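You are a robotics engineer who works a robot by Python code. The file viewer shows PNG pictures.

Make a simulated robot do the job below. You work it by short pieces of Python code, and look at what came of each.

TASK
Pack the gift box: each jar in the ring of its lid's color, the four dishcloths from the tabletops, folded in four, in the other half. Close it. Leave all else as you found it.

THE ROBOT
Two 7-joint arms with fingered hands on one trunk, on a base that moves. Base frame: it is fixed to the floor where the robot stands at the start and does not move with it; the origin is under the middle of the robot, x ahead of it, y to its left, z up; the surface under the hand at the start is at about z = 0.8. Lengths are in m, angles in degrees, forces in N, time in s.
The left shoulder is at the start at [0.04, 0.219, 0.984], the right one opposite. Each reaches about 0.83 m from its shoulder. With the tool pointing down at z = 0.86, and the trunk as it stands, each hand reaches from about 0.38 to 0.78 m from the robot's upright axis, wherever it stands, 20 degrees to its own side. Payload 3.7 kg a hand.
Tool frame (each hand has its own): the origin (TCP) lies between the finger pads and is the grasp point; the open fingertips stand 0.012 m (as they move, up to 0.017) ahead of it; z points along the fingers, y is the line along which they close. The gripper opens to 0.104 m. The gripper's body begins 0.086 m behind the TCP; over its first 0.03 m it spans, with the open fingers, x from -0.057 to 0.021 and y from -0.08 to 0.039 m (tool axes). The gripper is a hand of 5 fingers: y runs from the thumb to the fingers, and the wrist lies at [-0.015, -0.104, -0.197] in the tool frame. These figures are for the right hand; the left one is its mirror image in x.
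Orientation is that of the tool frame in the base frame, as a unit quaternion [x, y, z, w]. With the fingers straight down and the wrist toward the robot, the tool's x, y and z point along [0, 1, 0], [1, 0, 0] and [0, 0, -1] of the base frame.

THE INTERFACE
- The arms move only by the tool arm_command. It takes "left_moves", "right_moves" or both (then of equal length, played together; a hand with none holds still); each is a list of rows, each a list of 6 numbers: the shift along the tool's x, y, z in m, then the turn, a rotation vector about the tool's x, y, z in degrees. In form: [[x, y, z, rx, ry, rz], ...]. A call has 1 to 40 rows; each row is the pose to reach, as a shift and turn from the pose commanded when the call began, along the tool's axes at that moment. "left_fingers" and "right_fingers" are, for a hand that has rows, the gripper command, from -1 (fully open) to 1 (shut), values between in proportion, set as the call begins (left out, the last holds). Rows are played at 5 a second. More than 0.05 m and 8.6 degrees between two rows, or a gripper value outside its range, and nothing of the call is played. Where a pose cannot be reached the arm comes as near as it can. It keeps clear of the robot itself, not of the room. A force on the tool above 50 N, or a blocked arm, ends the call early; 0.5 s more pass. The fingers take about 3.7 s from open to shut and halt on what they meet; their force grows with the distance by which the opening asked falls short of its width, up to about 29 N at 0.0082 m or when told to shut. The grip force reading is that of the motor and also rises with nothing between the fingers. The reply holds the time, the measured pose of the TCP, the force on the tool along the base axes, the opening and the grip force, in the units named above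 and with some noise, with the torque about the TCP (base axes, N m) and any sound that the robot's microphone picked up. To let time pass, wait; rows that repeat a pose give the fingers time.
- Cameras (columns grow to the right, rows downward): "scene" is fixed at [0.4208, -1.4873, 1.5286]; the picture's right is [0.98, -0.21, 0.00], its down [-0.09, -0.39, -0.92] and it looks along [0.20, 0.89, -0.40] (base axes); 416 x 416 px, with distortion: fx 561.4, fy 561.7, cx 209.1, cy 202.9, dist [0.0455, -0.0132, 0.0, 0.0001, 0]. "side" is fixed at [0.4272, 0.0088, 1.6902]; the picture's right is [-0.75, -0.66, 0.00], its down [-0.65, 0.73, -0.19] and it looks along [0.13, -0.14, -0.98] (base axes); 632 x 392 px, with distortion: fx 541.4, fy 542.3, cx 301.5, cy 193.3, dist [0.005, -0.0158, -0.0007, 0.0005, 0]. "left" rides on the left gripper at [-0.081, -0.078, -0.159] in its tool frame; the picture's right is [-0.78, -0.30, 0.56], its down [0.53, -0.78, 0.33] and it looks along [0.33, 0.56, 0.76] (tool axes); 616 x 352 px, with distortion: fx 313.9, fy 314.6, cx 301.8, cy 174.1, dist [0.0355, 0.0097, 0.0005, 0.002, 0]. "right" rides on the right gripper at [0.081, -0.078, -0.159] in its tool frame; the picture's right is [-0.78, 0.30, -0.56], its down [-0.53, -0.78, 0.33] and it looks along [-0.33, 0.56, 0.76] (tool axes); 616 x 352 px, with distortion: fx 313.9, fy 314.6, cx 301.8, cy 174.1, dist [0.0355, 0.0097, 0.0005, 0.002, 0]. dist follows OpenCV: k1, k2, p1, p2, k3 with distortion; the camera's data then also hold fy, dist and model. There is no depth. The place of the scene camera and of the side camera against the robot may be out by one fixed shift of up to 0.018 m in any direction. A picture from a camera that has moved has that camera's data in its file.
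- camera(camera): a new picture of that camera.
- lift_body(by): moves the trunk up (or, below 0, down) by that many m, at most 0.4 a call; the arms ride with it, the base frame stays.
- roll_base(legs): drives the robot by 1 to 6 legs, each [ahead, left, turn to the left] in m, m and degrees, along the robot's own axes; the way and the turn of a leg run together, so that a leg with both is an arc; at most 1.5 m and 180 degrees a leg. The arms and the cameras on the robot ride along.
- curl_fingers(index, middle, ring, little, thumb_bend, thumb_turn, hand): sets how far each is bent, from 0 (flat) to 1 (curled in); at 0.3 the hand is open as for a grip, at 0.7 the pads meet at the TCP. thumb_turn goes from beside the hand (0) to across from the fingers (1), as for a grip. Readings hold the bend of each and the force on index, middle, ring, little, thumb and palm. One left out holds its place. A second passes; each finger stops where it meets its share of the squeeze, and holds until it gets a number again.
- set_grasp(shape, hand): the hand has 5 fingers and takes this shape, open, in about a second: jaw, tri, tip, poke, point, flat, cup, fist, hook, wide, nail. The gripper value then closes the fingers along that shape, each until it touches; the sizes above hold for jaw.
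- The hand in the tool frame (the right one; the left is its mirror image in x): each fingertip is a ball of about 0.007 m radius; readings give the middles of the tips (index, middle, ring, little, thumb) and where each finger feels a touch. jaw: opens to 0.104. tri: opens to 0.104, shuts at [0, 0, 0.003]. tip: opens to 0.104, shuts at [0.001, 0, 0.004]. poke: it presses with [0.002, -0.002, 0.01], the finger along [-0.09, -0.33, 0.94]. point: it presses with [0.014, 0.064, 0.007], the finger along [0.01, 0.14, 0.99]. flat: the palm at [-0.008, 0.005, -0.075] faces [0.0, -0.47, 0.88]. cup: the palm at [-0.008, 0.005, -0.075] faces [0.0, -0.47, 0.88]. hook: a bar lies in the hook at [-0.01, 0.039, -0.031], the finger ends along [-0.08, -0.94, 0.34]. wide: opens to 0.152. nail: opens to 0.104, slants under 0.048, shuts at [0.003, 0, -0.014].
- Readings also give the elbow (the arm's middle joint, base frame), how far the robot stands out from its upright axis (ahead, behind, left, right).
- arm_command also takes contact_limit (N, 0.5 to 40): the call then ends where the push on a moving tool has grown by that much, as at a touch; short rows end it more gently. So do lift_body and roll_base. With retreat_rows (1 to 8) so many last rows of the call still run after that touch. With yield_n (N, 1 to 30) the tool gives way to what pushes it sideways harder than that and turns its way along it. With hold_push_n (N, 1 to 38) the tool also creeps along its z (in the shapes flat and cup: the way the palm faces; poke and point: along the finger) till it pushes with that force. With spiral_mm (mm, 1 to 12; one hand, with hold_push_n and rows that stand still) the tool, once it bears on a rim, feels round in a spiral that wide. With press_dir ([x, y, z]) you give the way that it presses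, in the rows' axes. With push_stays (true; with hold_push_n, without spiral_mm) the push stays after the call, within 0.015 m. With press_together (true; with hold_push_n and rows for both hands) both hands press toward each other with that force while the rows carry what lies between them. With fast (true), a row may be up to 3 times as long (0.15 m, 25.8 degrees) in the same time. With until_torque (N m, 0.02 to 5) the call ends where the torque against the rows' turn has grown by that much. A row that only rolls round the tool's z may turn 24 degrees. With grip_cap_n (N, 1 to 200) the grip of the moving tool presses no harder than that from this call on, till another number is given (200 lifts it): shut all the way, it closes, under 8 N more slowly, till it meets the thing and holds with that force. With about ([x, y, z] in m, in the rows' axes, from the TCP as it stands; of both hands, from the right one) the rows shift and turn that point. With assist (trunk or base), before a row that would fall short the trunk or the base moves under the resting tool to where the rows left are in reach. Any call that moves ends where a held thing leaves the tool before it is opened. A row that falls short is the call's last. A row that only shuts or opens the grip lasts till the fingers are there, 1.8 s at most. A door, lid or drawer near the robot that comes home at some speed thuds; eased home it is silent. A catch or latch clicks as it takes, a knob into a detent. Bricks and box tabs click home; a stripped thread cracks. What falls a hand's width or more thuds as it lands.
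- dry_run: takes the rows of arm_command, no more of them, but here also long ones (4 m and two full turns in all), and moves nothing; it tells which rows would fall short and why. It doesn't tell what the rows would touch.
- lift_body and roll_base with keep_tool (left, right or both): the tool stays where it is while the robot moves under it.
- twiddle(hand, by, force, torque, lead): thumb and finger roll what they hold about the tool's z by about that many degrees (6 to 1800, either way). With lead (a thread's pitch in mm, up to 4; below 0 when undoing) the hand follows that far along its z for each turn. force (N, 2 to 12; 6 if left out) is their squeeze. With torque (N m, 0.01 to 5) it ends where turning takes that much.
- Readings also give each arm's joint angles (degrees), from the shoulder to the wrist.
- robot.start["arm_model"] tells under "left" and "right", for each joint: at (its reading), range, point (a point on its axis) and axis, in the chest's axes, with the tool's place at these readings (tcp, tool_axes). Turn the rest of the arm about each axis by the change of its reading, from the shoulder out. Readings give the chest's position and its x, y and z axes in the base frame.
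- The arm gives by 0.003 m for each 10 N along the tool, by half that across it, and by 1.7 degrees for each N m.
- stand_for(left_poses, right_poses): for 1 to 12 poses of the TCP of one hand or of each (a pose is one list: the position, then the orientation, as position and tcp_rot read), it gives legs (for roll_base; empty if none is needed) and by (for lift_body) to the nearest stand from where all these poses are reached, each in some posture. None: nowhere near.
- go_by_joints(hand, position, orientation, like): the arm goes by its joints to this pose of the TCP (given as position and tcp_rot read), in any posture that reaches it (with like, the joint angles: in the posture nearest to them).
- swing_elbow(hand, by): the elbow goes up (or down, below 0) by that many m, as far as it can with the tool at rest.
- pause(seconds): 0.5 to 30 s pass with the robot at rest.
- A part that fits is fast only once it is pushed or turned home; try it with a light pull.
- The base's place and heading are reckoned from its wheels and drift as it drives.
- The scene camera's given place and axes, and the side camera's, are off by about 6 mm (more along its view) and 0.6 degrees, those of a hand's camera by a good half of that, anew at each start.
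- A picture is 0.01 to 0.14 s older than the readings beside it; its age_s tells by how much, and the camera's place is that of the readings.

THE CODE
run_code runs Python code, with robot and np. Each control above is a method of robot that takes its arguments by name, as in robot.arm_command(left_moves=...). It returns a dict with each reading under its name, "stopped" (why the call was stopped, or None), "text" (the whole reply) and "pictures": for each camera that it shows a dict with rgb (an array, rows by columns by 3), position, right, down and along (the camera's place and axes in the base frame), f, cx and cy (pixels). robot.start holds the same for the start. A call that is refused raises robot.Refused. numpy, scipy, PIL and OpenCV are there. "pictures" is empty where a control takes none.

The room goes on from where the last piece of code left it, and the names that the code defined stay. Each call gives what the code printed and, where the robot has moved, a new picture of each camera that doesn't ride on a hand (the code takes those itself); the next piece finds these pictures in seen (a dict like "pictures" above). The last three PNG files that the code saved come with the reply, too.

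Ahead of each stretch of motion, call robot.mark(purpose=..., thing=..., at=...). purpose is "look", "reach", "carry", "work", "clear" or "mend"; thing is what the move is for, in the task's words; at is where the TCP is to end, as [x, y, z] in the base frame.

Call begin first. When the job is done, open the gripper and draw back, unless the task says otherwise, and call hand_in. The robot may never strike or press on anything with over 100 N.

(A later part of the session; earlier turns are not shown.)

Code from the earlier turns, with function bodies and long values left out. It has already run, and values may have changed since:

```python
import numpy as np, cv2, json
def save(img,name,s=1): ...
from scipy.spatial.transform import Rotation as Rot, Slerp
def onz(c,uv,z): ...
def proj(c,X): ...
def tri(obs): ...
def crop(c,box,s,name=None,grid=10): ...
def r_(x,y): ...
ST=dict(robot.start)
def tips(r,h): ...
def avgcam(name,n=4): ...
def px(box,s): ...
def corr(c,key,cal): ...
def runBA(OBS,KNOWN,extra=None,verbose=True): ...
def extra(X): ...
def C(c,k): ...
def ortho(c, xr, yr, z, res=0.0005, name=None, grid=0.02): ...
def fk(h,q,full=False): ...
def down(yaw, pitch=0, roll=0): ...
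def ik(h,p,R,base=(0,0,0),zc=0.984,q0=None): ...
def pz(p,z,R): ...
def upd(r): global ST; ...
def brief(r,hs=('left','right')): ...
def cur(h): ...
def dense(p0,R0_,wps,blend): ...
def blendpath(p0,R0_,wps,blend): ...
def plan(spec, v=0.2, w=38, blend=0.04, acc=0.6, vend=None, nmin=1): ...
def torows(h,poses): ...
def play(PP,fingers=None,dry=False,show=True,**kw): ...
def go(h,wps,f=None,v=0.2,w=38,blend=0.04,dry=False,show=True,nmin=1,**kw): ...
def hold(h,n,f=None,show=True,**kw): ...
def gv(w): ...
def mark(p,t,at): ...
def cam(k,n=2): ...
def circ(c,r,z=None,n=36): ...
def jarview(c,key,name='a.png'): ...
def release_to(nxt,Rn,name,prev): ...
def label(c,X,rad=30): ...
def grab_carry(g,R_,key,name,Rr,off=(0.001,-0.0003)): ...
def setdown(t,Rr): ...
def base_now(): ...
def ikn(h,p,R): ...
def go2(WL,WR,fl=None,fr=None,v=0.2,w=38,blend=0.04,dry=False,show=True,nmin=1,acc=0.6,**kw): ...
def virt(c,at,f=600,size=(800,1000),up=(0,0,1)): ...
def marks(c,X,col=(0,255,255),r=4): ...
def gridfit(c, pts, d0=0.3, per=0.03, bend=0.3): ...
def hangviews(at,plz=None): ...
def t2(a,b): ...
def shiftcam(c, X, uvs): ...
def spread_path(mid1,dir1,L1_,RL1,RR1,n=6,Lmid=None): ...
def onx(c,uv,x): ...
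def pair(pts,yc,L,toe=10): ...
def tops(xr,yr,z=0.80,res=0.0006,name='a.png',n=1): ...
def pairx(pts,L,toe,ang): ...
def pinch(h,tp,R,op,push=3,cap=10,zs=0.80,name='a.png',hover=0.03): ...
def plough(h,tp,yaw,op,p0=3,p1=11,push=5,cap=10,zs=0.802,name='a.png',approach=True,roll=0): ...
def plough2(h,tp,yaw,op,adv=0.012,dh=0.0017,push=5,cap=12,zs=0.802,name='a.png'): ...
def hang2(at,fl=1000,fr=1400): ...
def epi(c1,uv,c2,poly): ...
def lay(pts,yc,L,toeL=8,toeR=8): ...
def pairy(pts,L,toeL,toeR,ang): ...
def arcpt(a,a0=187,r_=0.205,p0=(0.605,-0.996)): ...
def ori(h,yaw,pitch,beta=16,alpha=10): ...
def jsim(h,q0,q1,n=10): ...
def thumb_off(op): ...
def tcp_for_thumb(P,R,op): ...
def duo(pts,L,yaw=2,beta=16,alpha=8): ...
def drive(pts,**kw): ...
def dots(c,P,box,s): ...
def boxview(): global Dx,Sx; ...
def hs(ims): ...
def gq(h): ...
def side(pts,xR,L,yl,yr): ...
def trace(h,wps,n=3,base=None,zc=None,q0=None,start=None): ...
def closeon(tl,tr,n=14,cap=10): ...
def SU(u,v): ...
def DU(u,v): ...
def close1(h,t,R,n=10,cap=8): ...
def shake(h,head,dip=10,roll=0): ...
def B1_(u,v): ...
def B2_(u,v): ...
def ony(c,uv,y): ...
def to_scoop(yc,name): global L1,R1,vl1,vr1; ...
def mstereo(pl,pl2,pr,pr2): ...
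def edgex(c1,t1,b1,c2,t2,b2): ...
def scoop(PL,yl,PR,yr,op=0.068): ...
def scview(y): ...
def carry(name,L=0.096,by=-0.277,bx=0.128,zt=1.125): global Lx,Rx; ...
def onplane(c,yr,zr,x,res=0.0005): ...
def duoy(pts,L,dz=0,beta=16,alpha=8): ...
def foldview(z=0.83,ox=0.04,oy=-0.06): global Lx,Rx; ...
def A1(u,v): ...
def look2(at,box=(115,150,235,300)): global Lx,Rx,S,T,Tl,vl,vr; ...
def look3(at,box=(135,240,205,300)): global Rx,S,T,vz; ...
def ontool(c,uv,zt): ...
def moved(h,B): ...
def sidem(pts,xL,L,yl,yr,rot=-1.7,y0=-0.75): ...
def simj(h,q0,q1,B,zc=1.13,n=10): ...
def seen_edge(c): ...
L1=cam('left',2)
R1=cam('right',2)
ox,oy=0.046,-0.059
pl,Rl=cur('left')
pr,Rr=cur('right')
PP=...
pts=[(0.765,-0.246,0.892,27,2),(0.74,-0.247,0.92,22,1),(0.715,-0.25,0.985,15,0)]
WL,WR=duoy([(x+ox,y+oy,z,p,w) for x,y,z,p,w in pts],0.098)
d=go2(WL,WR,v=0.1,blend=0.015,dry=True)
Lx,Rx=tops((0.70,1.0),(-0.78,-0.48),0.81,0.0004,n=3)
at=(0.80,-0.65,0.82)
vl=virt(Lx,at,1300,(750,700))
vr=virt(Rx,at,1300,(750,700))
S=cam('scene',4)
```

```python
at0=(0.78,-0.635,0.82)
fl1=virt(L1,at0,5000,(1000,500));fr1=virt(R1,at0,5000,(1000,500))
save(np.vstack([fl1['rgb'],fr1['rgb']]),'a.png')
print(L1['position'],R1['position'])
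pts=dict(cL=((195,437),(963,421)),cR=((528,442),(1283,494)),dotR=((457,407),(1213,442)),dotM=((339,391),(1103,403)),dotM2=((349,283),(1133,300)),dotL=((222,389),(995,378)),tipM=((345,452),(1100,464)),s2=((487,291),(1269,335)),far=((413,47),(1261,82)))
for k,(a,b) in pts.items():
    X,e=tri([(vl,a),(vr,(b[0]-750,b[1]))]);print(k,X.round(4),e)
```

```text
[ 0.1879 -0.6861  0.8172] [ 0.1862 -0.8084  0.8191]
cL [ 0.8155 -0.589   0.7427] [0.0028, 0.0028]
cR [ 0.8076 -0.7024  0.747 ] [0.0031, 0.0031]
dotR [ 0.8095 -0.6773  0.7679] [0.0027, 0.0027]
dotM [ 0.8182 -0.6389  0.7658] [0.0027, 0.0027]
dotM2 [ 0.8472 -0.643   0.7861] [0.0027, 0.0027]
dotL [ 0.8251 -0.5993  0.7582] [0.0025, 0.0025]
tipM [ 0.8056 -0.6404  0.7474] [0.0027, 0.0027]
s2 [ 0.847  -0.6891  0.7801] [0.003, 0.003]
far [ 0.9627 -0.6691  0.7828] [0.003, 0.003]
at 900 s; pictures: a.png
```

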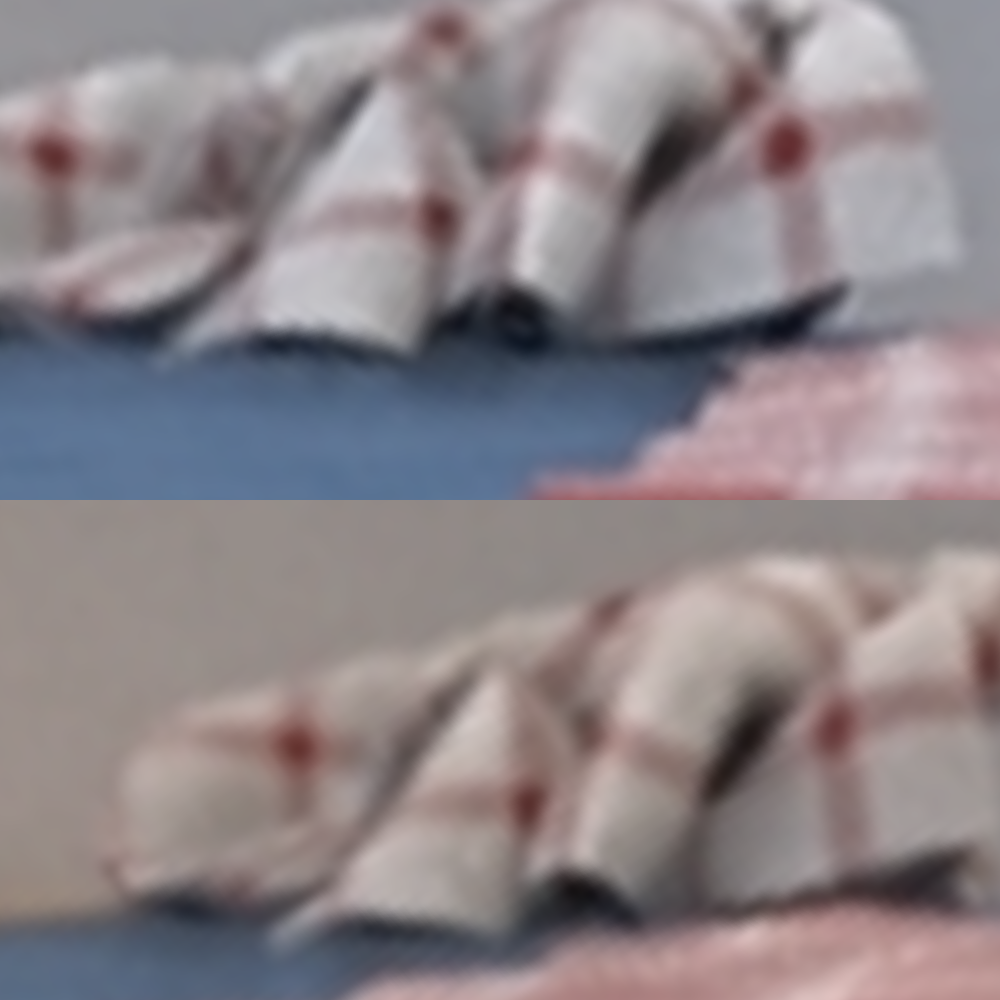

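```python
T=tips(ST,'right');print(T.round(4))
print(proj(S,T-[0.03,-0.06,0]).round(1))
save(crop(S,(200,240,300,310),12,None,10),'a.png')
vr=virt(Rx,(0.79,-0.68,0.825),2600,(900,800));vl=virt(Lx,(0.79,-0.68,0.825),2600,(600,800))
save(np.hstack([vr['rgb'],vl['rgb']]),'b.png')
```

```text
[[ 0.7372 -0.7082  0.9892]
 [ 0.7412 -0.7236  0.9851]
 [ 0.7438 -0.7402  0.986 ]
 [ 0.7457 -0.7584  0.9943]
 [ 0.6934 -0.7192  0.9747]]
[[254.9 273.2]
 [259.5 279.3]
 [263.7 283.6]
 [268.2 284.9]
 [233.  286.2]]
at 900 s; pictures: a.png, b.png
```

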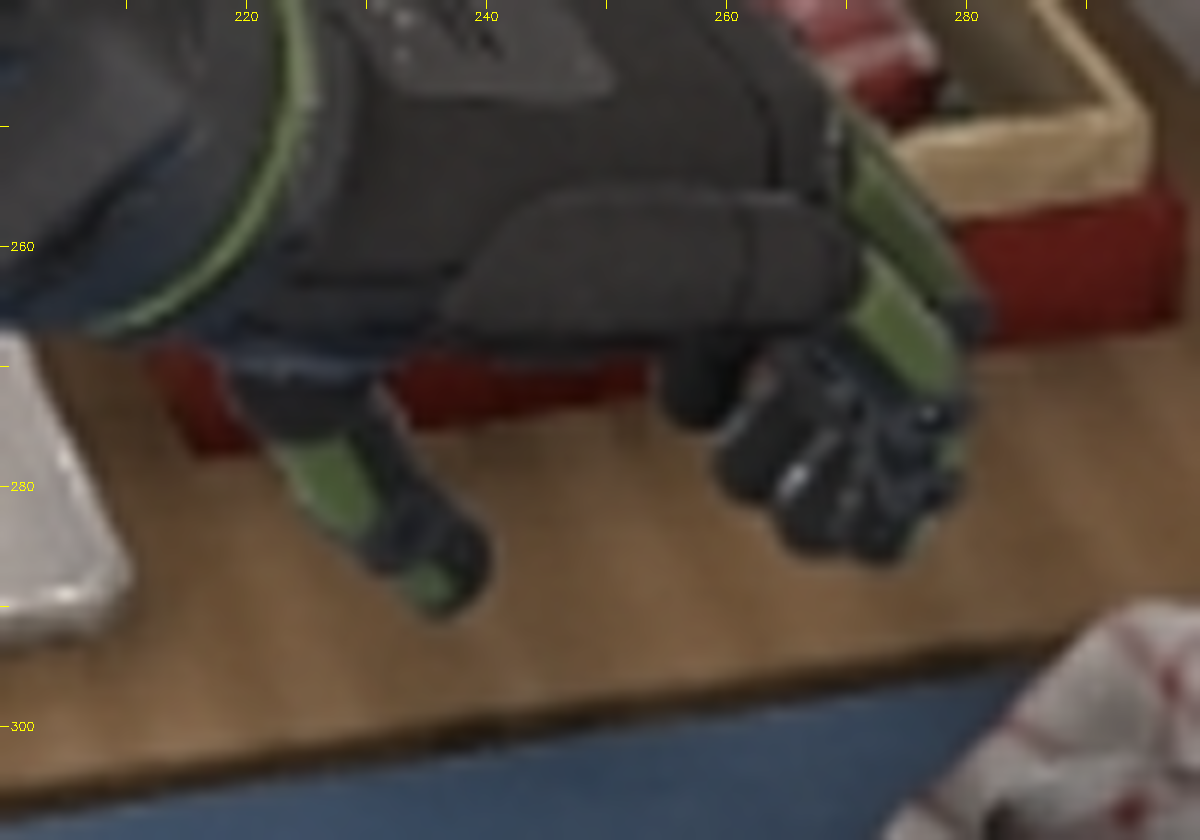

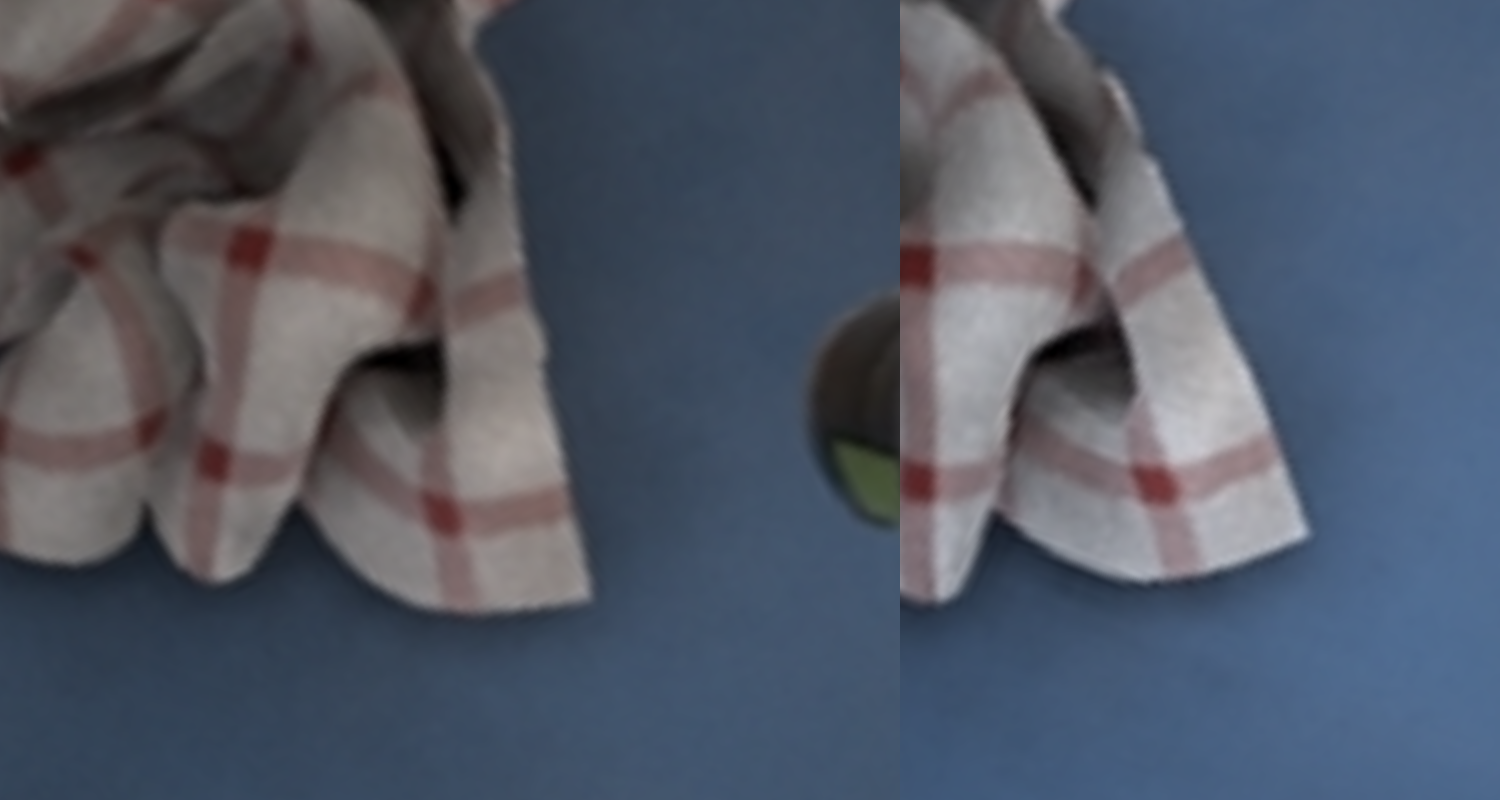

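```python
Sp=dict(S);Sp['position']=S['position']+np.array([0.025,-0.06,0])
Ss=shiftcam(Sp,T,[(258.5,271.5),(263,277.5),(268,282),(273,282.5),(236.2,286.5)])
print((proj(Ss,T)).round(1))
W={}
for k,(a,b) in dict(corner=((268.3,346),(592,600)),h1=((269.8,338),(565,498)),dot=((267.3,335),(442,514)),h2=((283,325.5),(520,286)),fh=((264,341.5),(460,613)),dotM=((263,326),(212,464)),dotM2=((275,316.5),(250,248)),tipM=((258.5,331),(215,582))).items():
    X,e=tri([(Ss,a),(vr,b)]);W[k]=X;print(k,X.round(4),e)
print(onz(Ss,(284,339.5),0.803),onz(Ss,(275,333),0.803))
```

```text
shift [-0.002  -0.     -0.0018]
[[258.6 271.9]
 [263.3 277.9]
 [267.6 282.2]
 [272.1 283.5]
 [236.8 284.8]]
corner [ 0.7654 -0.7014  0.8136] [0.0004, 0.0004]
h1 [ 0.7703 -0.697   0.8295] [0.0016, 0.0016]
dot [ 0.7706 -0.6804  0.8239] [0.0012, 0.0012]
h2 [ 0.7969 -0.6888  0.8462] [0.0017, 0.0017]
fh [ 0.7629 -0.6834  0.8113] [0.0008, 0.0008]
dotM [ 0.7736 -0.6487  0.824 ] [0.0035, 0.0035]
dotM2 [ 0.7959 -0.6528  0.8459] [0.0024, 0.0024]
tipM [ 0.7632 -0.6493  0.8126] [0.0021, 0.0021]
[ 0.807  -0.6766  0.803 ] [ 0.7961 -0.6526  0.803 ]
at 900 s; pictures: none, as the robot has not moved
```

```python
b0=base_now()
for B in [(0.135,-0.79,22),(0.135,-0.86,30)]:
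    print(B)
    op=0.03
    W_=[((0.70,-0.76,0.93),down(50,30)),(tcp_for_thumb((0.766,-0.733,0.82),down(70,40),op),down(70,40)),(tcp_for_thumb((0.783,-0.686,0.815),down(70,40),op),down(70,40)),(tcp_for_thumb((0.772,-0.683,0.845),down(35,40),op),down(35,40)),
        ((0.70,-0.70,0.98),down(30,30)),((0.60,-0.72,1.15),down(25,10)),((0.59,-0.72,1.20),down(25,5))]
    print(moved('left',B)[0],moved('right',B)[0])
    trace('right',W_,5,base=B,start=moved('right',B))
```

```text
(0.135, -0.79, 22)
[ 0.6825 -0.5145  0.9854] [ 0.7217 -0.6039  0.985 ]
right [ 0.7  -0.76  0.93] [  86.   66. -102.  117.   18.  -25.   71.] 0 [ 0.49 -1.18  1.12]
right [ 0.771 -0.718  0.837] [ 63.  48. -87.  74.   7.  21.  64.] 0 [ 0.52 -1.11  1.03]
right [ 0.788 -0.671  0.832] [ 65.  40. -88.  65.   7.  21.  65.] 0 [ 0.54 -1.06  1.02]
right [ 0.785 -0.674  0.862] [ 44.  37. -58.  93. -10. -35.  68.] 0 [ 0.5  -1.07  0.95]
right [ 0.7  -0.7   0.98] [ 57.  43. -57. 120.  16. -72.  59.] 0 [ 0.52 -1.09  1.01]
right [ 0.6  -0.72  1.15] [  93.   32.  -52.  117.   61. -112.   64.] 0 [ 0.57 -1.02  1.16]
right [ 0.59 -0.72  1.2 ] [ 105.   31.  -56.  107.   73. -112.   64.] 0 [ 0.56 -1.01  1.22]
(0.135, -0.86, 30)
[ 0.6388 -0.511   0.9854] [ 0.6901 -0.5941  0.985 ]
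right [ 0.7  -0.76  0.93] [  86.   65. -102.  119.   12.  -35.   79.] 0 [ 0.55 -1.2   1.12]
right [ 0.771 -0.718  0.837] [ 53.  50. -72.  78.  -9.  13.  76.] 0 [ 0.55 -1.14  1.01]
right [ 0.788 -0.671  0.832] [ 57.  42. -75.  68. -10.  14.  77.] 0 [ 0.56 -1.09  1.  ]
right [ 0.785 -0.674  0.862] [ 49.  38. -66.  92. -15. -43.  80.] 0 [ 0.54 -1.09  0.97]
right [ 0.7  -0.7   0.98] [ 63.  42. -64. 118.  14. -78.  68.] 0 [ 0.57 -1.09  1.03]
right [ 0.6  -0.72  1.15] [  98.   31.  -59.  113.   60. -112.   71.] 0 [ 0.59 -1.02  1.18]
right [ 0.59 -0.72  1.2 ] [ 109.   29.  -63.  103.   72. -112.   69.] 0 [ 0.58 -1.02  1.23]
at 900 s; pictures: none, as the robot has not moved
```

```python
for B in [(0.138,-1.04,48),(0.138,-1.0,48)]:
    print(B)
    op=0.03
    W_=[((0.68,-0.72,0.94),down(58,30)),(tcp_for_thumb((0.765,-0.745,0.86),down(62,40),op),down(62,40)),(tcp_for_thumb((0.78,-0.72,0.812),down(62,40),op),down(62,40)),(tcp_for_thumb((0.785,-0.686,0.815),down(62,40),op),down(62,40)),(tcp_for_thumb((0.772,-0.683,0.845),down(42,40),op),down(42,40)),
        ((0.70,-0.70,0.98),down(45,35)),((0.56,-0.70,1.15),down(55,25)),((0.52,-0.69,1.20),down(65,15))]
    print(moved('left',B)[0],moved('right',B)[0])
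    trace('right',W_,5,base=B,start=moved('right',B))
```

```text
(0.138, -1.04, 48)
[ 0.5093 -0.5524  0.9854] [ 0.5837 -0.6156  0.985 ]
right [ 0.68 -0.72  0.94] [  88.   54. -101.  109.   15.  -45.   84.] 0 [ 0.64 -1.17  1.12]
right [ 0.772 -0.731  0.877] [ 64.  56. -85.  88. -22. -20. 103.] 0 [ 0.63 -1.19  1.05]
right [ 0.787 -0.706  0.829] [ 55.  47. -75.  75. -34. -14. 108.] 0 [ 0.62 -1.16  1.  ]
right [ 0.792 -0.672  0.832] [ 59.  41. -77.  67. -33. -13. 108.] 0 [ 0.62 -1.13  1.  ]
right [ 0.784 -0.672  0.862] [ 65.  39. -85.  79. -13. -46.  97.] 0 [ 0.62 -1.1   1.02]
right [ 0.7  -0.7   0.98] [ 77.  47. -83. 107.  11. -64.  81.] 0 [ 0.64 -1.14  1.08]
right [ 0.56 -0.7   1.15] [101.  37. -72. 113.  50. -85.  66.] 0 [ 0.63 -1.08  1.19]
right [ 0.52 -0.69  1.2 ] [107.  29. -67. 100.  68. -87.  52.] 0 [ 0.61 -1.05  1.22]
(0.138, -1.0, 48)
[ 0.5093 -0.5124  0.9854] [ 0.5837 -0.5756  0.985 ]
right [ 0.68 -0.72  0.94] [  87.   61. -101.  116.   14.  -45.   83.] 0 [ 0.64 -1.17  1.12]
right [ 0.772 -0.731  0.877] [ 61.  62. -83.  94. -27. -19. 107.] 0 [ 0.63 -1.19  1.05]
right [ 0.787 -0.706  0.829] [ 52.  53. -74.  81. -39. -14. 113.] 0 [ 0.62 -1.16  1.01]
right [ 0.792 -0.672  0.832] [ 56.  48. -77.  75. -36. -14. 111.] 0 [ 0.62 -1.12  1.01]
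right [ 0.784 -0.672  0.862] [ 62.  46. -84.  87. -14. -47.  98.] 0 [ 0.63 -1.1   1.02]
right [ 0.7  -0.7   0.98] [ 76.  54. -82. 114.  11. -64.  81.] 0 [ 0.64 -1.14  1.09]
right [ 0.56 -0.7   1.15] [101.  43. -71. 121.  53. -86.  67.] 0 [ 0.64 -1.08  1.19]
right [ 0.52 -0.69  1.2 ] [108.  36. -66. 108.  72. -89.  54.] 0 [ 0.62 -1.04  1.22]
at 900 s; pictures: none, as the robot has not moved
```

```python
B=(0.138,-1.06,48);op=0.03;Rw=down(62,40)
WR=[((0.665,-0.70,0.96),down(60,28)),(tcp_for_thumb((0.755,-0.755,0.868),Rw,op),Rw)]
WL=[((0.46,-0.63,1.0),Slerp([0,1],Rot.concatenate([moved('left',B)[1],shake('left',3,15)]))(0.5)),((0.41,-0.70,1.01),shake('left',3,15))]
trace('left',WL,6,base=B,start=moved('left',B))
mark('reach','white dishcloth',WR[-1][0])
r=drive([B])
d=go2(WL,WR,dry=True);assert 'every row' in d['text']
r=go2(WL,WR,fl=gv(0.04),fr=gv(op),v=0.16)
at=(0.785,-0.685,0.825)
R1=cam('right',3);v1=virt(R1,at,1700,(900,800));Lx=cam('left',2)
save(np.hstack([v1['rgb'],virt(Lx,at,2600,(600,800))['rgb']]),'a.png')
for k in W: print(k,proj(v1,W[k]).round(0))
```

```text
left [ 0.46 -0.63  1.  ] [ 85.  44. -92. 123.  16. -63. 131.] 0 [ 0.01 -0.57  1.11]
left [ 0.41 -0.7   1.01] [ 66.  36. -89. 140. -11. -96. 166.] 0 [ 0.04 -0.59  1.02]
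t 903.0 stopped: None base [0.1297, -1.0637, 46.4] chest z 1.131
  left [ 0.5227 -0.5872  0.9856] yaw 39.1 z [ 0.37 -0.01 -0.93] F [0.8, -1.8, -1.5] w 0.033 gf 0.0 [0.0, 0.1, 0.0, 0.1, 0.1, 0.0] 
     q [101.7, 33.2, -105.1, 97.2, 48.4, -45.2, 83.0] elb [0.0779, -0.579, 1.1831]
  right [ 0.5949 -0.6524  0.9851] yaw 55.2 z [-0.03  0.37 -0.93] F [0.9, 0.2, -0.6] w 0.0333 gf 0.0 [0.0, 0.1, 0.0, 0.0, 0.0, 0.0] 
     q [97.6, 33.8, -99.7, 96.0, 48.9, -45.6, 77.0] elb [0.623, -1.1009, 1.1651]
  >> stops so far: 1
12 every row is in reach
left fingertips at the last pose, as now bent (base frame): [[0.415, -0.676, 1.014], [0.41, -0.676, 0.998], [0.402, -0.676, 0.983], [0.387, -0.674, 0.972], [0.414, -0.723, 1.009]]
right fingertips at the last pose, as now bent (base frame): [[0.767, -0.72, 0.896], [0.782, -0.728, 0.896], [0.795, -0.737, 0.9], [0.806, -0.75, 0.911], [0.755, -0.756, 0.866]]
t 906.3 stopped: None base [0.1297, -1.0638, 46.4] chest z 1.1308
  left [ 0.4104 -0.6991  1.0099] yaw 92.7 z [ 0.96  0.05 -0.26] F [1.4, -2.0, -3.6] w 0.0396 gf 0.0 [0.0, 0.0, 0.1, 0.1, 0.0, 0.1] 
     q [55.7, 37.8, -78.6, 141.0, -14.3, -94.6, 157.7] elb [0.0261, -0.6009, 0.986]
  right [ 0.7628 -0.7403  0.8843] yaw 61.9 z [ 0.3   0.57 -0.77] F [0.4, 0.3, -0.3] w 0.0287 gf 0.1 [0.0, 0.0, 0.0, 0.0, 0.1, 0.1] 
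     q [66.5, 51.5, -85.4, 87.6, -15.3, -21.0, 96.1] elb [0.6249, -1.209, 1.0479]
  >> left joints allow a turn about the tool's z of: [210.0, -60.0]
  >> right joints allow a turn about the tool's z of: [200.0, -300.0]
  >> stops so far: 1
corner [[440. 553.]]
h1 [[441. 437.]]
dot [[363. 430.]]
h2 [[521. 261.]]
fh [[343. 526.]]
dotM [[243. 356.]]
dotM2 [[354. 201.]]
tipM [[202. 440.]]
at 906 s; pictures: scene, side, a.png
```

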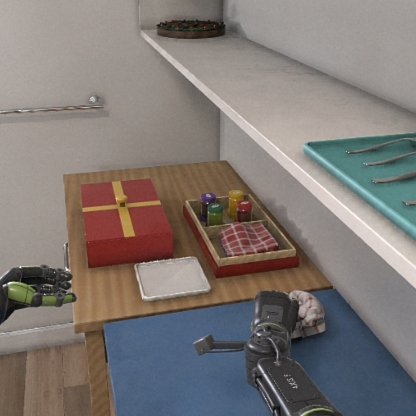

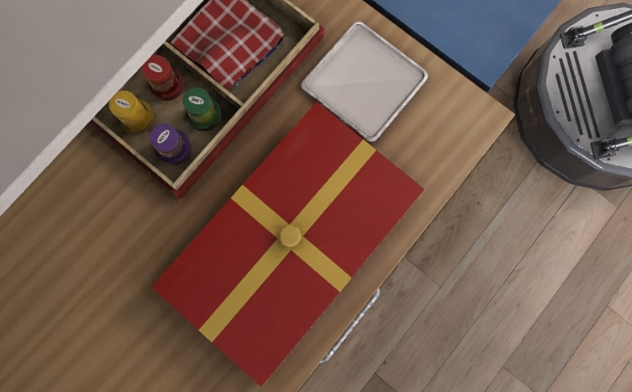

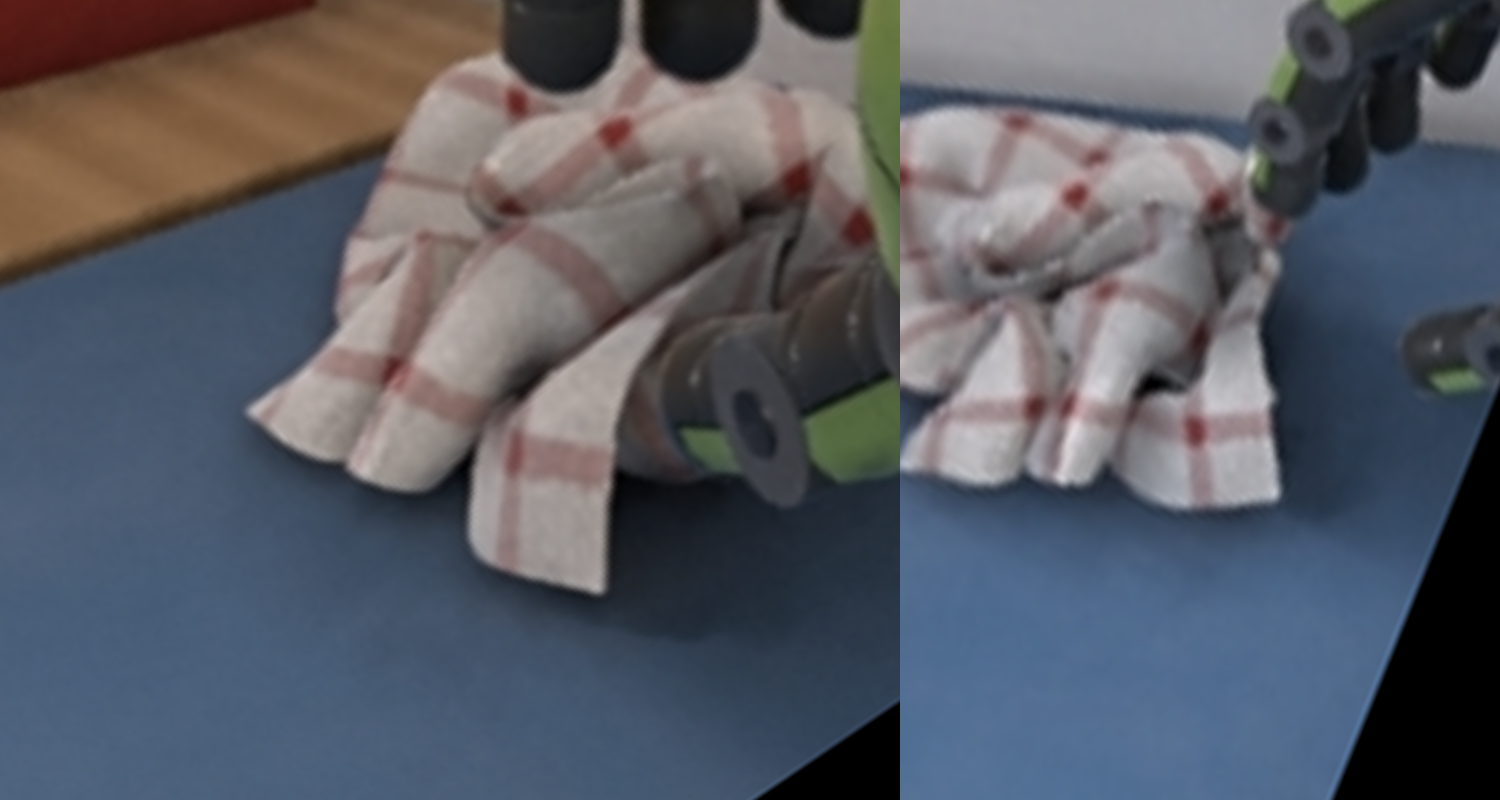

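```python
brief(ST)
W2={}
for k,u in dict(corner=(604,594),h1=(612,467),dot=(516,454),fh=(508,572),h2=(665,310),dotM=(397,378),dotM2=(515,230)).items():
    W2[k]=onz(v1,u,W[k][2]);print(k,W2[k].round(4),(W2[k]-W[k]).round(4))
vl=virt(Lx,at,2600,(600,800))
for k,(a,b) in dict(corner=((604,594),(1280,500)),dot=((516,454),(1196,432)),fh=((508,572),(1202,508)),dotM2=((515,230),(1105,291))).items():
    print(k,tri([(v1,a),(vl,(b[0]-900,b[1]))]))
print(tips(ST,'right')[4],tri([(v1,(690,405)),(vl,(1432-900,352))]),proj(v1,tips(ST,'right')[4]),proj(vl,tips(ST,'right')[4]))
```

```text
t 906.3 stopped: None base [0.1297, -1.0638, 46.4] chest z 1.1308
  left [ 0.4104 -0.6991  1.0099] yaw 92.7 z [ 0.96  0.05 -0.26] F [1.4, -2.0, -3.6] w 0.0396 gf 0.0 [0.0, 0.0, 0.1, 0.1, 0.0, 0.1] 
     q [55.7, 37.8, -78.6, 141.0, -14.3, -94.6, 157.7] elb [0.0261, -0.6009, 0.986]
  right [ 0.7628 -0.7403  0.8843] yaw 61.9 z [ 0.3   0.57 -0.77] F [0.4, 0.3, -0.3] w 0.0287 gf 0.1 [0.0, 0.0, 0.0, 0.0, 0.1, 0.1] 
     q [66.5, 51.5, -85.4, 87.6, -15.3, -21.0, 96.1] elb [0.6249, -1.209, 1.0479]
  >> left joints allow a turn about the tool's z of: [210.0, -60.0]
  >> right joints allow a turn about the tool's z of: [200.0, -300.0]
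  >> stops so far: 1
corner [ 0.7741 -0.7253  0.8136] [ 0.0087 -0.0239  0.    ]
h1 [ 0.781  -0.7203  0.8295] [ 0.0107 -0.0233  0.    ]
dot [ 0.7813 -0.7021  0.8239] [ 0.0107 -0.0217  0.    ]
fh [ 0.7711 -0.7098  0.8113] [ 0.0083 -0.0264  0.    ]
h2 [ 0.7984 -0.7152  0.8462] [ 0.0015 -0.0264  0.    ]
dotM [ 0.7857 -0.6725  0.824 ] [ 0.0121 -0.0239  0.    ]
dotM2 [ 0.8054 -0.68    0.8459] [ 0.0095 -0.0272  0.    ]
corner (array([ 0.8068, -0.7007,  0.7849]), [0.0007, 0.0007])
dot (array([ 0.8073, -0.6797,  0.8027]), [0.0003, 0.0003])
fh (array([ 0.803 , -0.6822,  0.7825]), [0.0008, 0.0008])
dotM2 (array([ 0.838 , -0.6508,  0.8242]), [0.0023, 0.0023])
[ 0.7548 -0.7541  0.8675] (array([ 0.7723, -0.7386,  0.8505]), [0.0002, 0.0002]) [[720.7599 374.5024]] [[600.9419 329.9173]]
at 906 s; pictures: none, as the robot has not moved
```

```python
op=0.068;Rw=down(62,42)
W_=[(tcp_for_thumb((0.783,-0.750,0.814),Rw,op),Rw)]
d=go('right',W_,dry=True);assert 'every row' in d['text']
mark('reach','white dishcloth',W_[-1][0])
r=go('right',W_,f=gv(op),v=0.06,nmin=7)
at=(0.79,-0.712,0.825)
R2=cam('right',3);v2=virt(R2,at,1700,(900,800));Lx=cam('left',2);vl=virt(Lx,at+np.array([0,0.015,0]),3200,(600,800))
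save(np.hstack([v2['rgb'],vl['rgb']]),'a.png')
for k in W2: print(k,proj(v2,W2[k]).round(0))
T=tips(ST,'right');print(T.round(4),proj(v2,T).round(0),proj(vl,T).round(0))
```

```text
4 every row is in reach
right fingertips at the last pose, as now bent (base frame): [[0.801, -0.704, 0.856], [0.816, -0.712, 0.856], [0.829, -0.721, 0.859], [0.84, -0.734, 0.87], [0.79, -0.737, 0.826]]
t 908.3 stopped: None base [0.1297, -1.0638, 46.4] chest z 1.1308
  right [ 0.7972 -0.7233  0.8437] yaw 62.0 z [ 0.31  0.59 -0.75] F [0.7, 0.2, -0.4] w 0.0683 gf 0.2 [0.1, 0.1, 0.0, 0.0, 0.0, 0.1] 
     q [54.8, 43.2, -70.1, 71.3, -30.6, -10.2, 100.6] elb [0.6068, -1.1812, 0.9962]
  >> right joints allow a turn about the tool's z of: [180.0, -90.0]
  >> stops so far: 1
corner [[450. 574.]]
h1 [[455. 410.]]
dot [[339. 410.]]
fh [[330. 555.]]
h2 [[518. 218.]]
dotM [[198. 335.]]
dotM2 [[339. 150.]]
[[ 0.8076 -0.6912  0.8682]
 [ 0.8223 -0.6989  0.8673]
 [ 0.836  -0.7091  0.8711]
 [ 0.8453 -0.7221  0.8821]
 [ 0.7835 -0.7485  0.8138]] [[ 412.  -13.]
 [ 535.  -16.]
 [ 666.  -52.]
 [ 801. -141.]
 [ 674.  609.]] [[285. 148.]
 [338. 121.]
 [402.  76.]
 [478.   8.]
 [570. 493.]]
at 908 s; pictures: scene, side, a.png
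```

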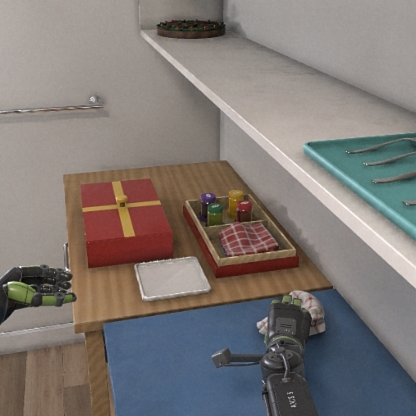

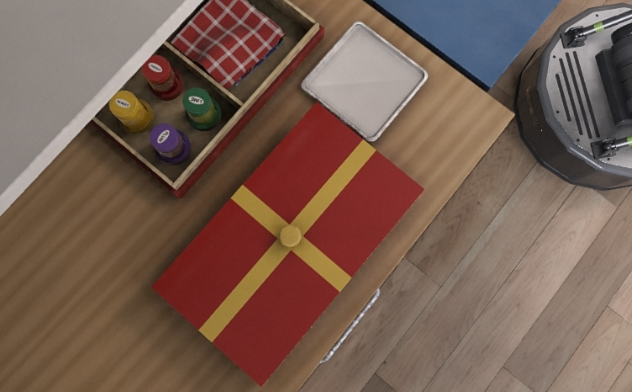

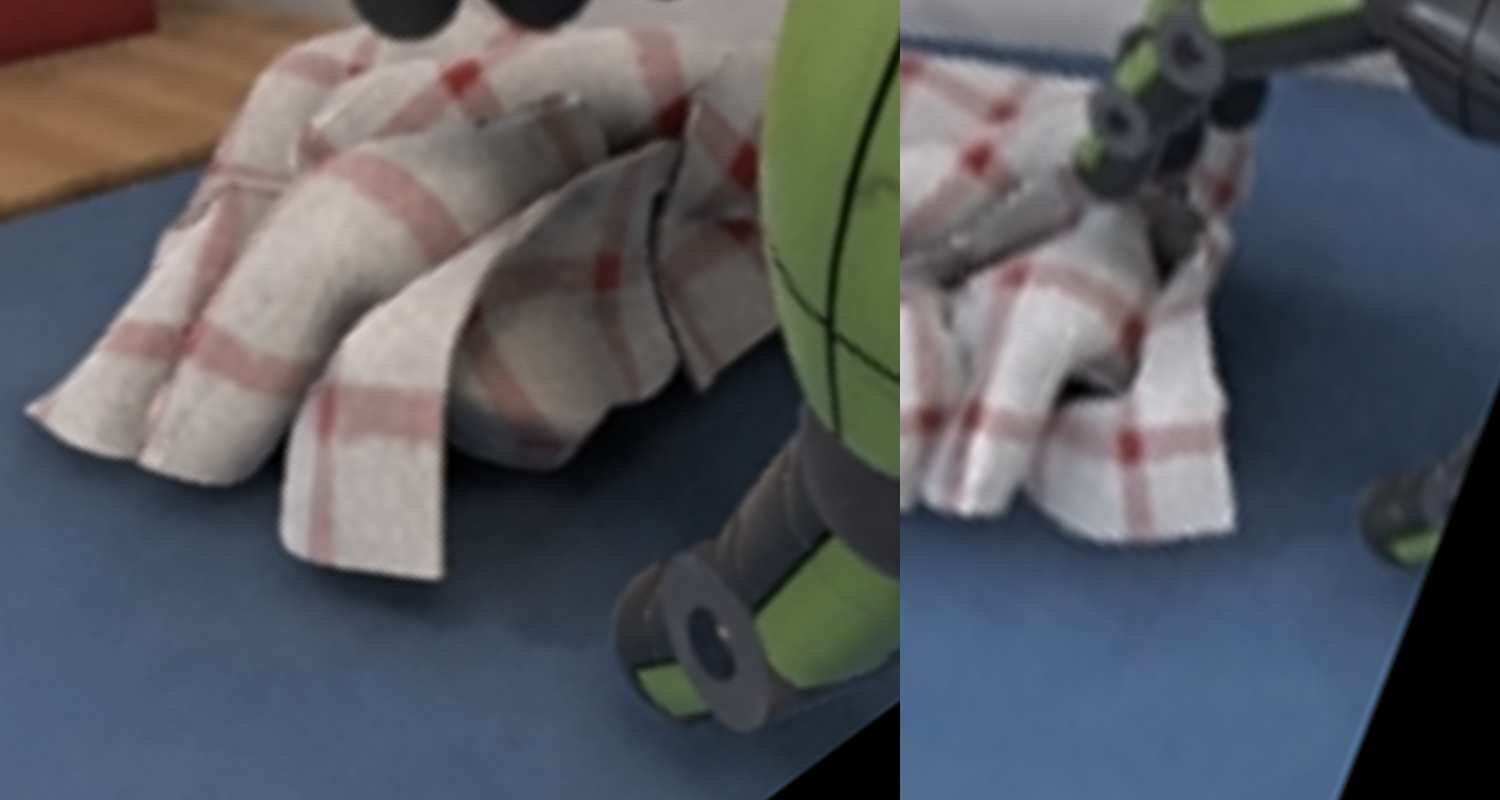

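```python
for k,(a,b) in dict(corner=((604,594),(442,581)),h1=((612,467),(443,413)),dot=((516,454),(327,411)),fh=((508,572),(322,567)),dotM=((397,378),(193,338)),big=((614,131),(459,76))).items():
    X,e=tri([(v1,a),(v2,b)]);print(k,X.round(4),e)
for u in [(550,468),(500,462),(455,445),(700,390)]: print(onz(v2,u,0.803).round(4))
print(onz(v2,(470,325),0.826).round(4),onz(v2,(606,272),0.826).round(4))
```

```text
corner [ 0.7755 -0.7236  0.8116] [0.0006, 0.0006]
h1 [ 0.7787 -0.7213  0.8306] [0.0007, 0.0007]
dot [ 0.7775 -0.7046  0.8262] [0.0007, 0.0007]
fh [ 0.7735 -0.7069  0.8082] [0.0008, 0.0008]
dotM [ 0.785  -0.6728  0.8241] [0.0004, 0.0004]
big [ 0.8601 -0.656   0.8413] [0.0008, 0.0008]
[ 0.8179 -0.7065  0.803 ]
[ 0.8149 -0.7001  0.803 ]
[ 0.8149 -0.692   0.803 ]
[ 0.8529 -0.7085  0.803 ]
[ 0.8076 -0.7006  0.826 ] [ 0.8347 -0.703   0.826 ]
at 908 s; pictures: none, as the robot has not moved
```

```python
P=[((0.791,-0.735,0.813),62),((0.791,-0.707,0.814),62),((0.787,-0.705,0.826),55),((0.781,-0.705,0.842),42)]
W_=[(tcp_for_thumb(p,down(yw,43),op),down(yw,43)) for p,yw in P]
d=go('right',W_,dry=True);assert 'every row' in d['text']
r=go('right',W_,v=0.04,w=20,blend=0.005)
R3=cam('right',3);v3=virt(R3,at,1700,(900,800));Lx=cam('left',2);vl=virt(Lx,at+np.array([0,0.015,0]),3200,(600,800))
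save(np.hstack([v3['rgb'],vl['rgb']]),'a.png')
T=tips(ST,'right');print(T.round(4),proj(v3,T).round(0))
```

```text
6 every row is in reach
right fingertips at the last pose, as now bent (base frame): [[0.823, -0.659, 0.898], [0.834, -0.671, 0.898], [0.843, -0.685, 0.9], [0.848, -0.701, 0.911], [0.782, -0.704, 0.842]]
t 911.1 stopped: None base [0.1297, -1.0638, 46.4] chest z 1.1309
  right [ 0.8027 -0.6849  0.8721] yaw 42.0 z [ 0.51  0.45 -0.73] F [0.5, 0.4, -0.1] w 0.0683 gf 0.1 [0.0, 0.1, 0.0, 0.1, 0.0, 0.0] 
     q [64.0, 34.1, -80.8, 72.0, -17.1, -41.7, 96.7] elb [0.607, -1.1202, 1.014]
  >> right joints allow a turn about the tool's z of: [120.0, -120.0]
  >> stops so far: 1
[[ 0.8231 -0.6586  0.8972]
 [ 0.8342 -0.6709  0.8965]
 [ 0.8435 -0.6853  0.9002]
 [ 0.8476 -0.7008  0.9111]
 [ 0.7817 -0.7035  0.8416]] [[  21. -333.]
 [ 156. -342.]
 [ 291. -387.]
 [ 424. -492.]
 [ 361.  308.]]
at 911 s; pictures: scene, side, a.png
```

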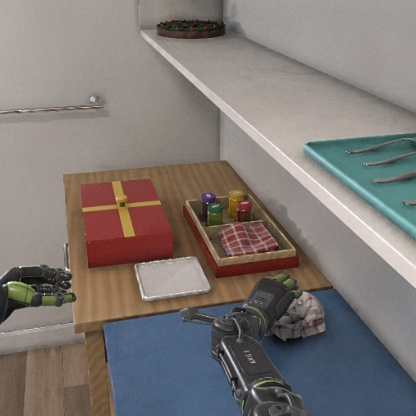

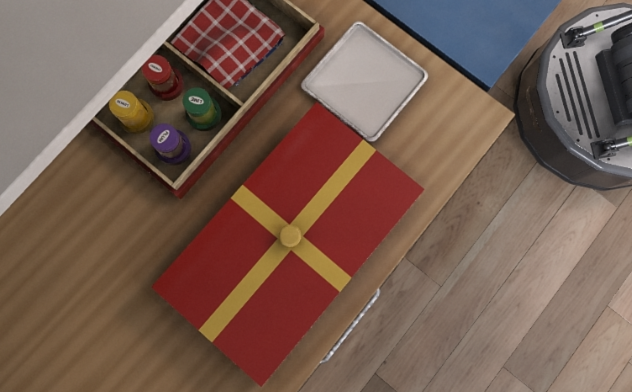

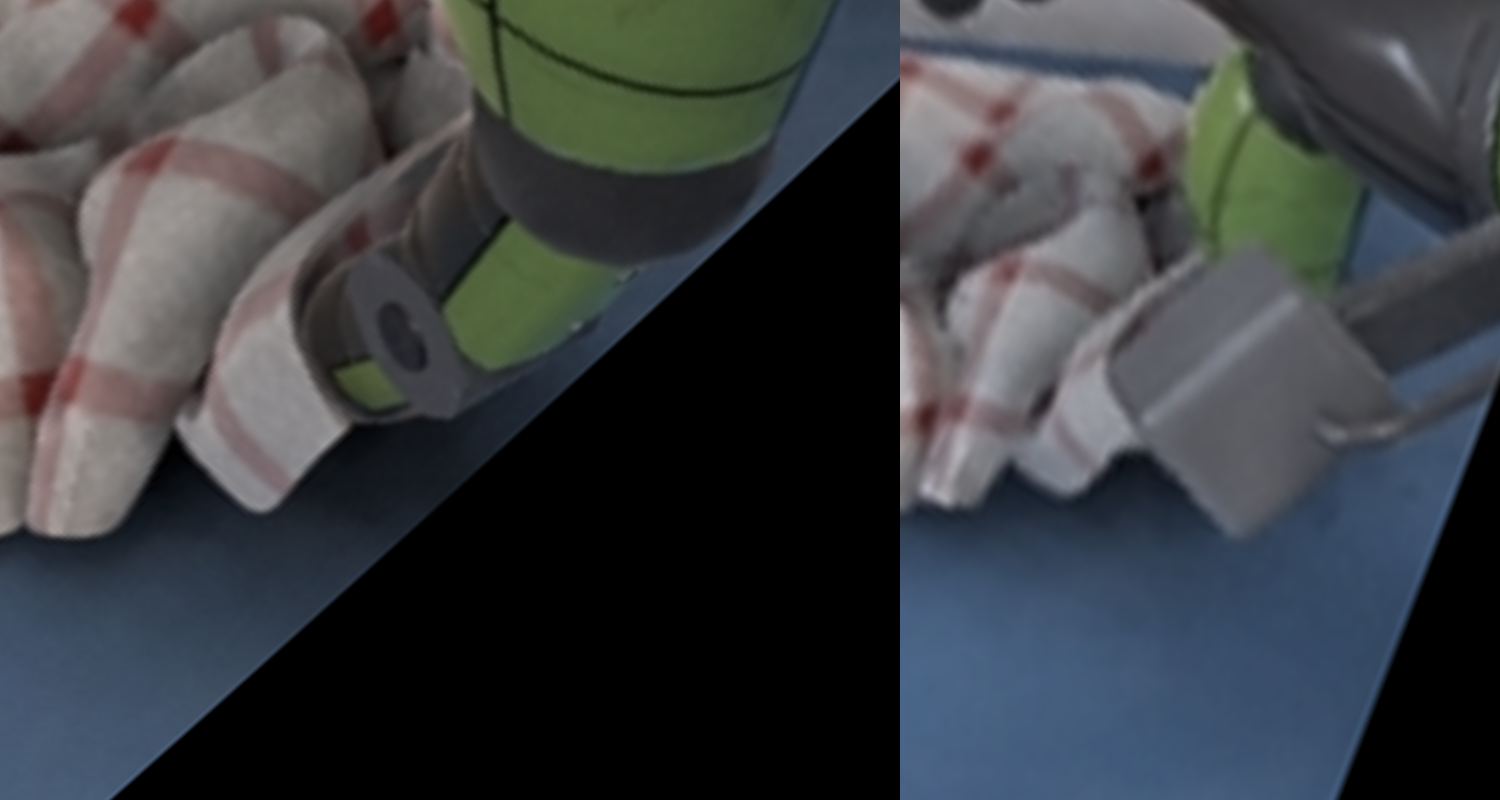

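```python
vls=shiftcam(vl,np.array([[0.7755,-0.7236,0.8116],[0.7775,-0.7046,0.8262],[0.785,-0.6728,0.8241]]),[(334,529),(229,447),(70,412)])
print(proj(vls,np.array([[0.7755,-0.7236,0.8116],[0.7775,-0.7046,0.8262],[0.785,-0.6728,0.8241]])).round(0))
for k,(a,b) in dict(dotM=((70,380),(57,411)),fh=((280,488),(198,468)),low=((260,513),(168,497)),dot=((220,352),(155,410)),h1=((296,280),(210,345)),corner=((355,420),(243,445))).items():
    X,e=tri([(v3,a),(vls,b)]);print(k,X.round(4),e)
a=virt(R3,(0.783,-0.70,0.833),3400,(800,800));b=virt(Lx,(0.783,-0.685,0.833),7000,(700,800))
save(np.hstack([a['rgb'],b['rgb']]),'a.png')
```

```text
shift [ 0.0094 -0.0165 -0.0016]
[[333. 527.]
 [231. 444.]
 [ 69. 418.]]
dotM [ 0.7728 -0.6734  0.8341] [0.0012, 0.0012]
fh [ 0.7595 -0.7006  0.8327] [0.0017, 0.0017]
low [ 0.7869 -0.6898  0.8078] [0.0009, 0.0009]
dot [ 0.7704 -0.6915  0.8391] [0.0026, 0.0026]
h1 [ 0.7048 -0.7156  0.8893] [0.0004, 0.0004]
corner [ 0.8108 -0.6984  0.8059] [0.0022, 0.0022]
at 911 s; pictures: a.png
```

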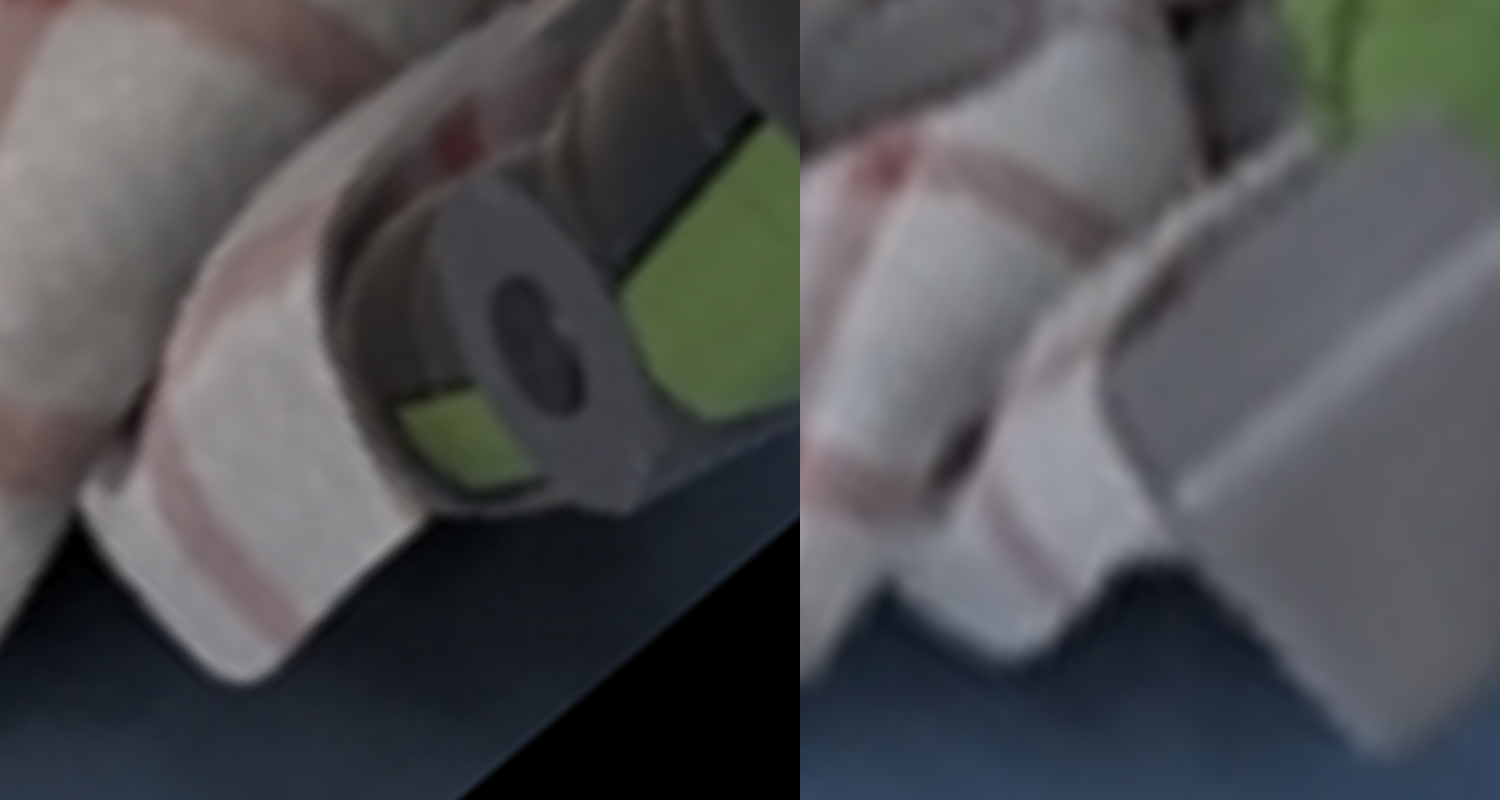

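```python
def axes(y,z):
    y=np.array(y,float);y/=np.linalg.norm(y);z=np.array(z,float);z-=y*(z@y);z/=np.linalg.norm(z)
    return Rot.from_matrix(np.array([np.cross(y,z),y,z]).T)
Rp=axes((-0.28,0.83,0.48),(0.58,0.52,-0.6));op=0.045
Rm=Slerp([0,1],Rot.concatenate([cur('right')[1],Rp]))(0.5)
W_=[(tcp_for_thumb((0.786,-0.710,0.832),Rm,0.055),Rm),(tcp_for_thumb((0.787,-0.705,0.827),Rp,op),Rp)]
trace('right',W_,5)
print((W_[-1][0]+Rp.apply([0.081,-0.078,-0.159])).round(3))
d=go('right',W_,dry=True);assert 'every row' in d['text']
r=go('right',W_,f=gv(op),v=0.05,w=25,blend=0.005)
R3=cam('right',3);v3=virt(R3,(0.783,-0.70,0.83),1700,(900,800));Lx=cam('left',2);vl=virt(Lx,at+np.array([0,0.015,0]),3200,(600,800))
save(np.hstack([v3['rgb'],vl['rgb']]),'a.png')
T=tips(ST,'right');print(T.round(4),proj(v3,T).round(0))
```

```text
right [ 0.79  -0.685  0.857] [ 64.  37. -85.  70. -36. -25.  95.] 0 [ 0.61 -1.14  1.02]
right [ 0.777 -0.681  0.843] [ 55.  36. -68.  65. -65.  -0.  90.] 0 [ 0.6  -1.14  0.99]
[ 0.644 -0.824  0.849]
10 every row is in reach
right fingertips at the last pose, as now bent (base frame): [[0.764, -0.644, 0.857], [0.777, -0.646, 0.867], [0.786, -0.65, 0.88], [0.79, -0.656, 0.898], [0.791, -0.714, 0.821]]
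t 914.6 stopped: None base [0.1297, -1.0638, 46.4] chest z 1.1309
  right [ 0.7765 -0.6804  0.8444] yaw 108.9 z [ 0.58  0.55 -0.6 ] F [0.8, 0.6, -1.0] w 0.0446 gf 0.1 [0.1, 0.0, 0.0, 0.0, 0.1, 0.0] 
     q [56.0, 36.6, -69.1, 66.1, -70.0, -0.9, 95.1] elb [0.6, -1.1461, 0.9889]
  >> right joints allow a turn about the tool's z of: [230.0, -270.0]
  >> stops so far: 1
[[ 0.766  -0.6529  0.8523]
 [ 0.7784 -0.6546  0.8641]
 [ 0.7882 -0.6584  0.8767]
 [ 0.7917 -0.6659  0.893 ]
 [ 0.7872 -0.7042  0.8278]] [[  56.  195.]
 [ 147.   99.]
 [ 227.   -2.]
 [ 287. -141.]
 [ 505.  420.]]
at 915 s; pictures: scene, side, a.png
```

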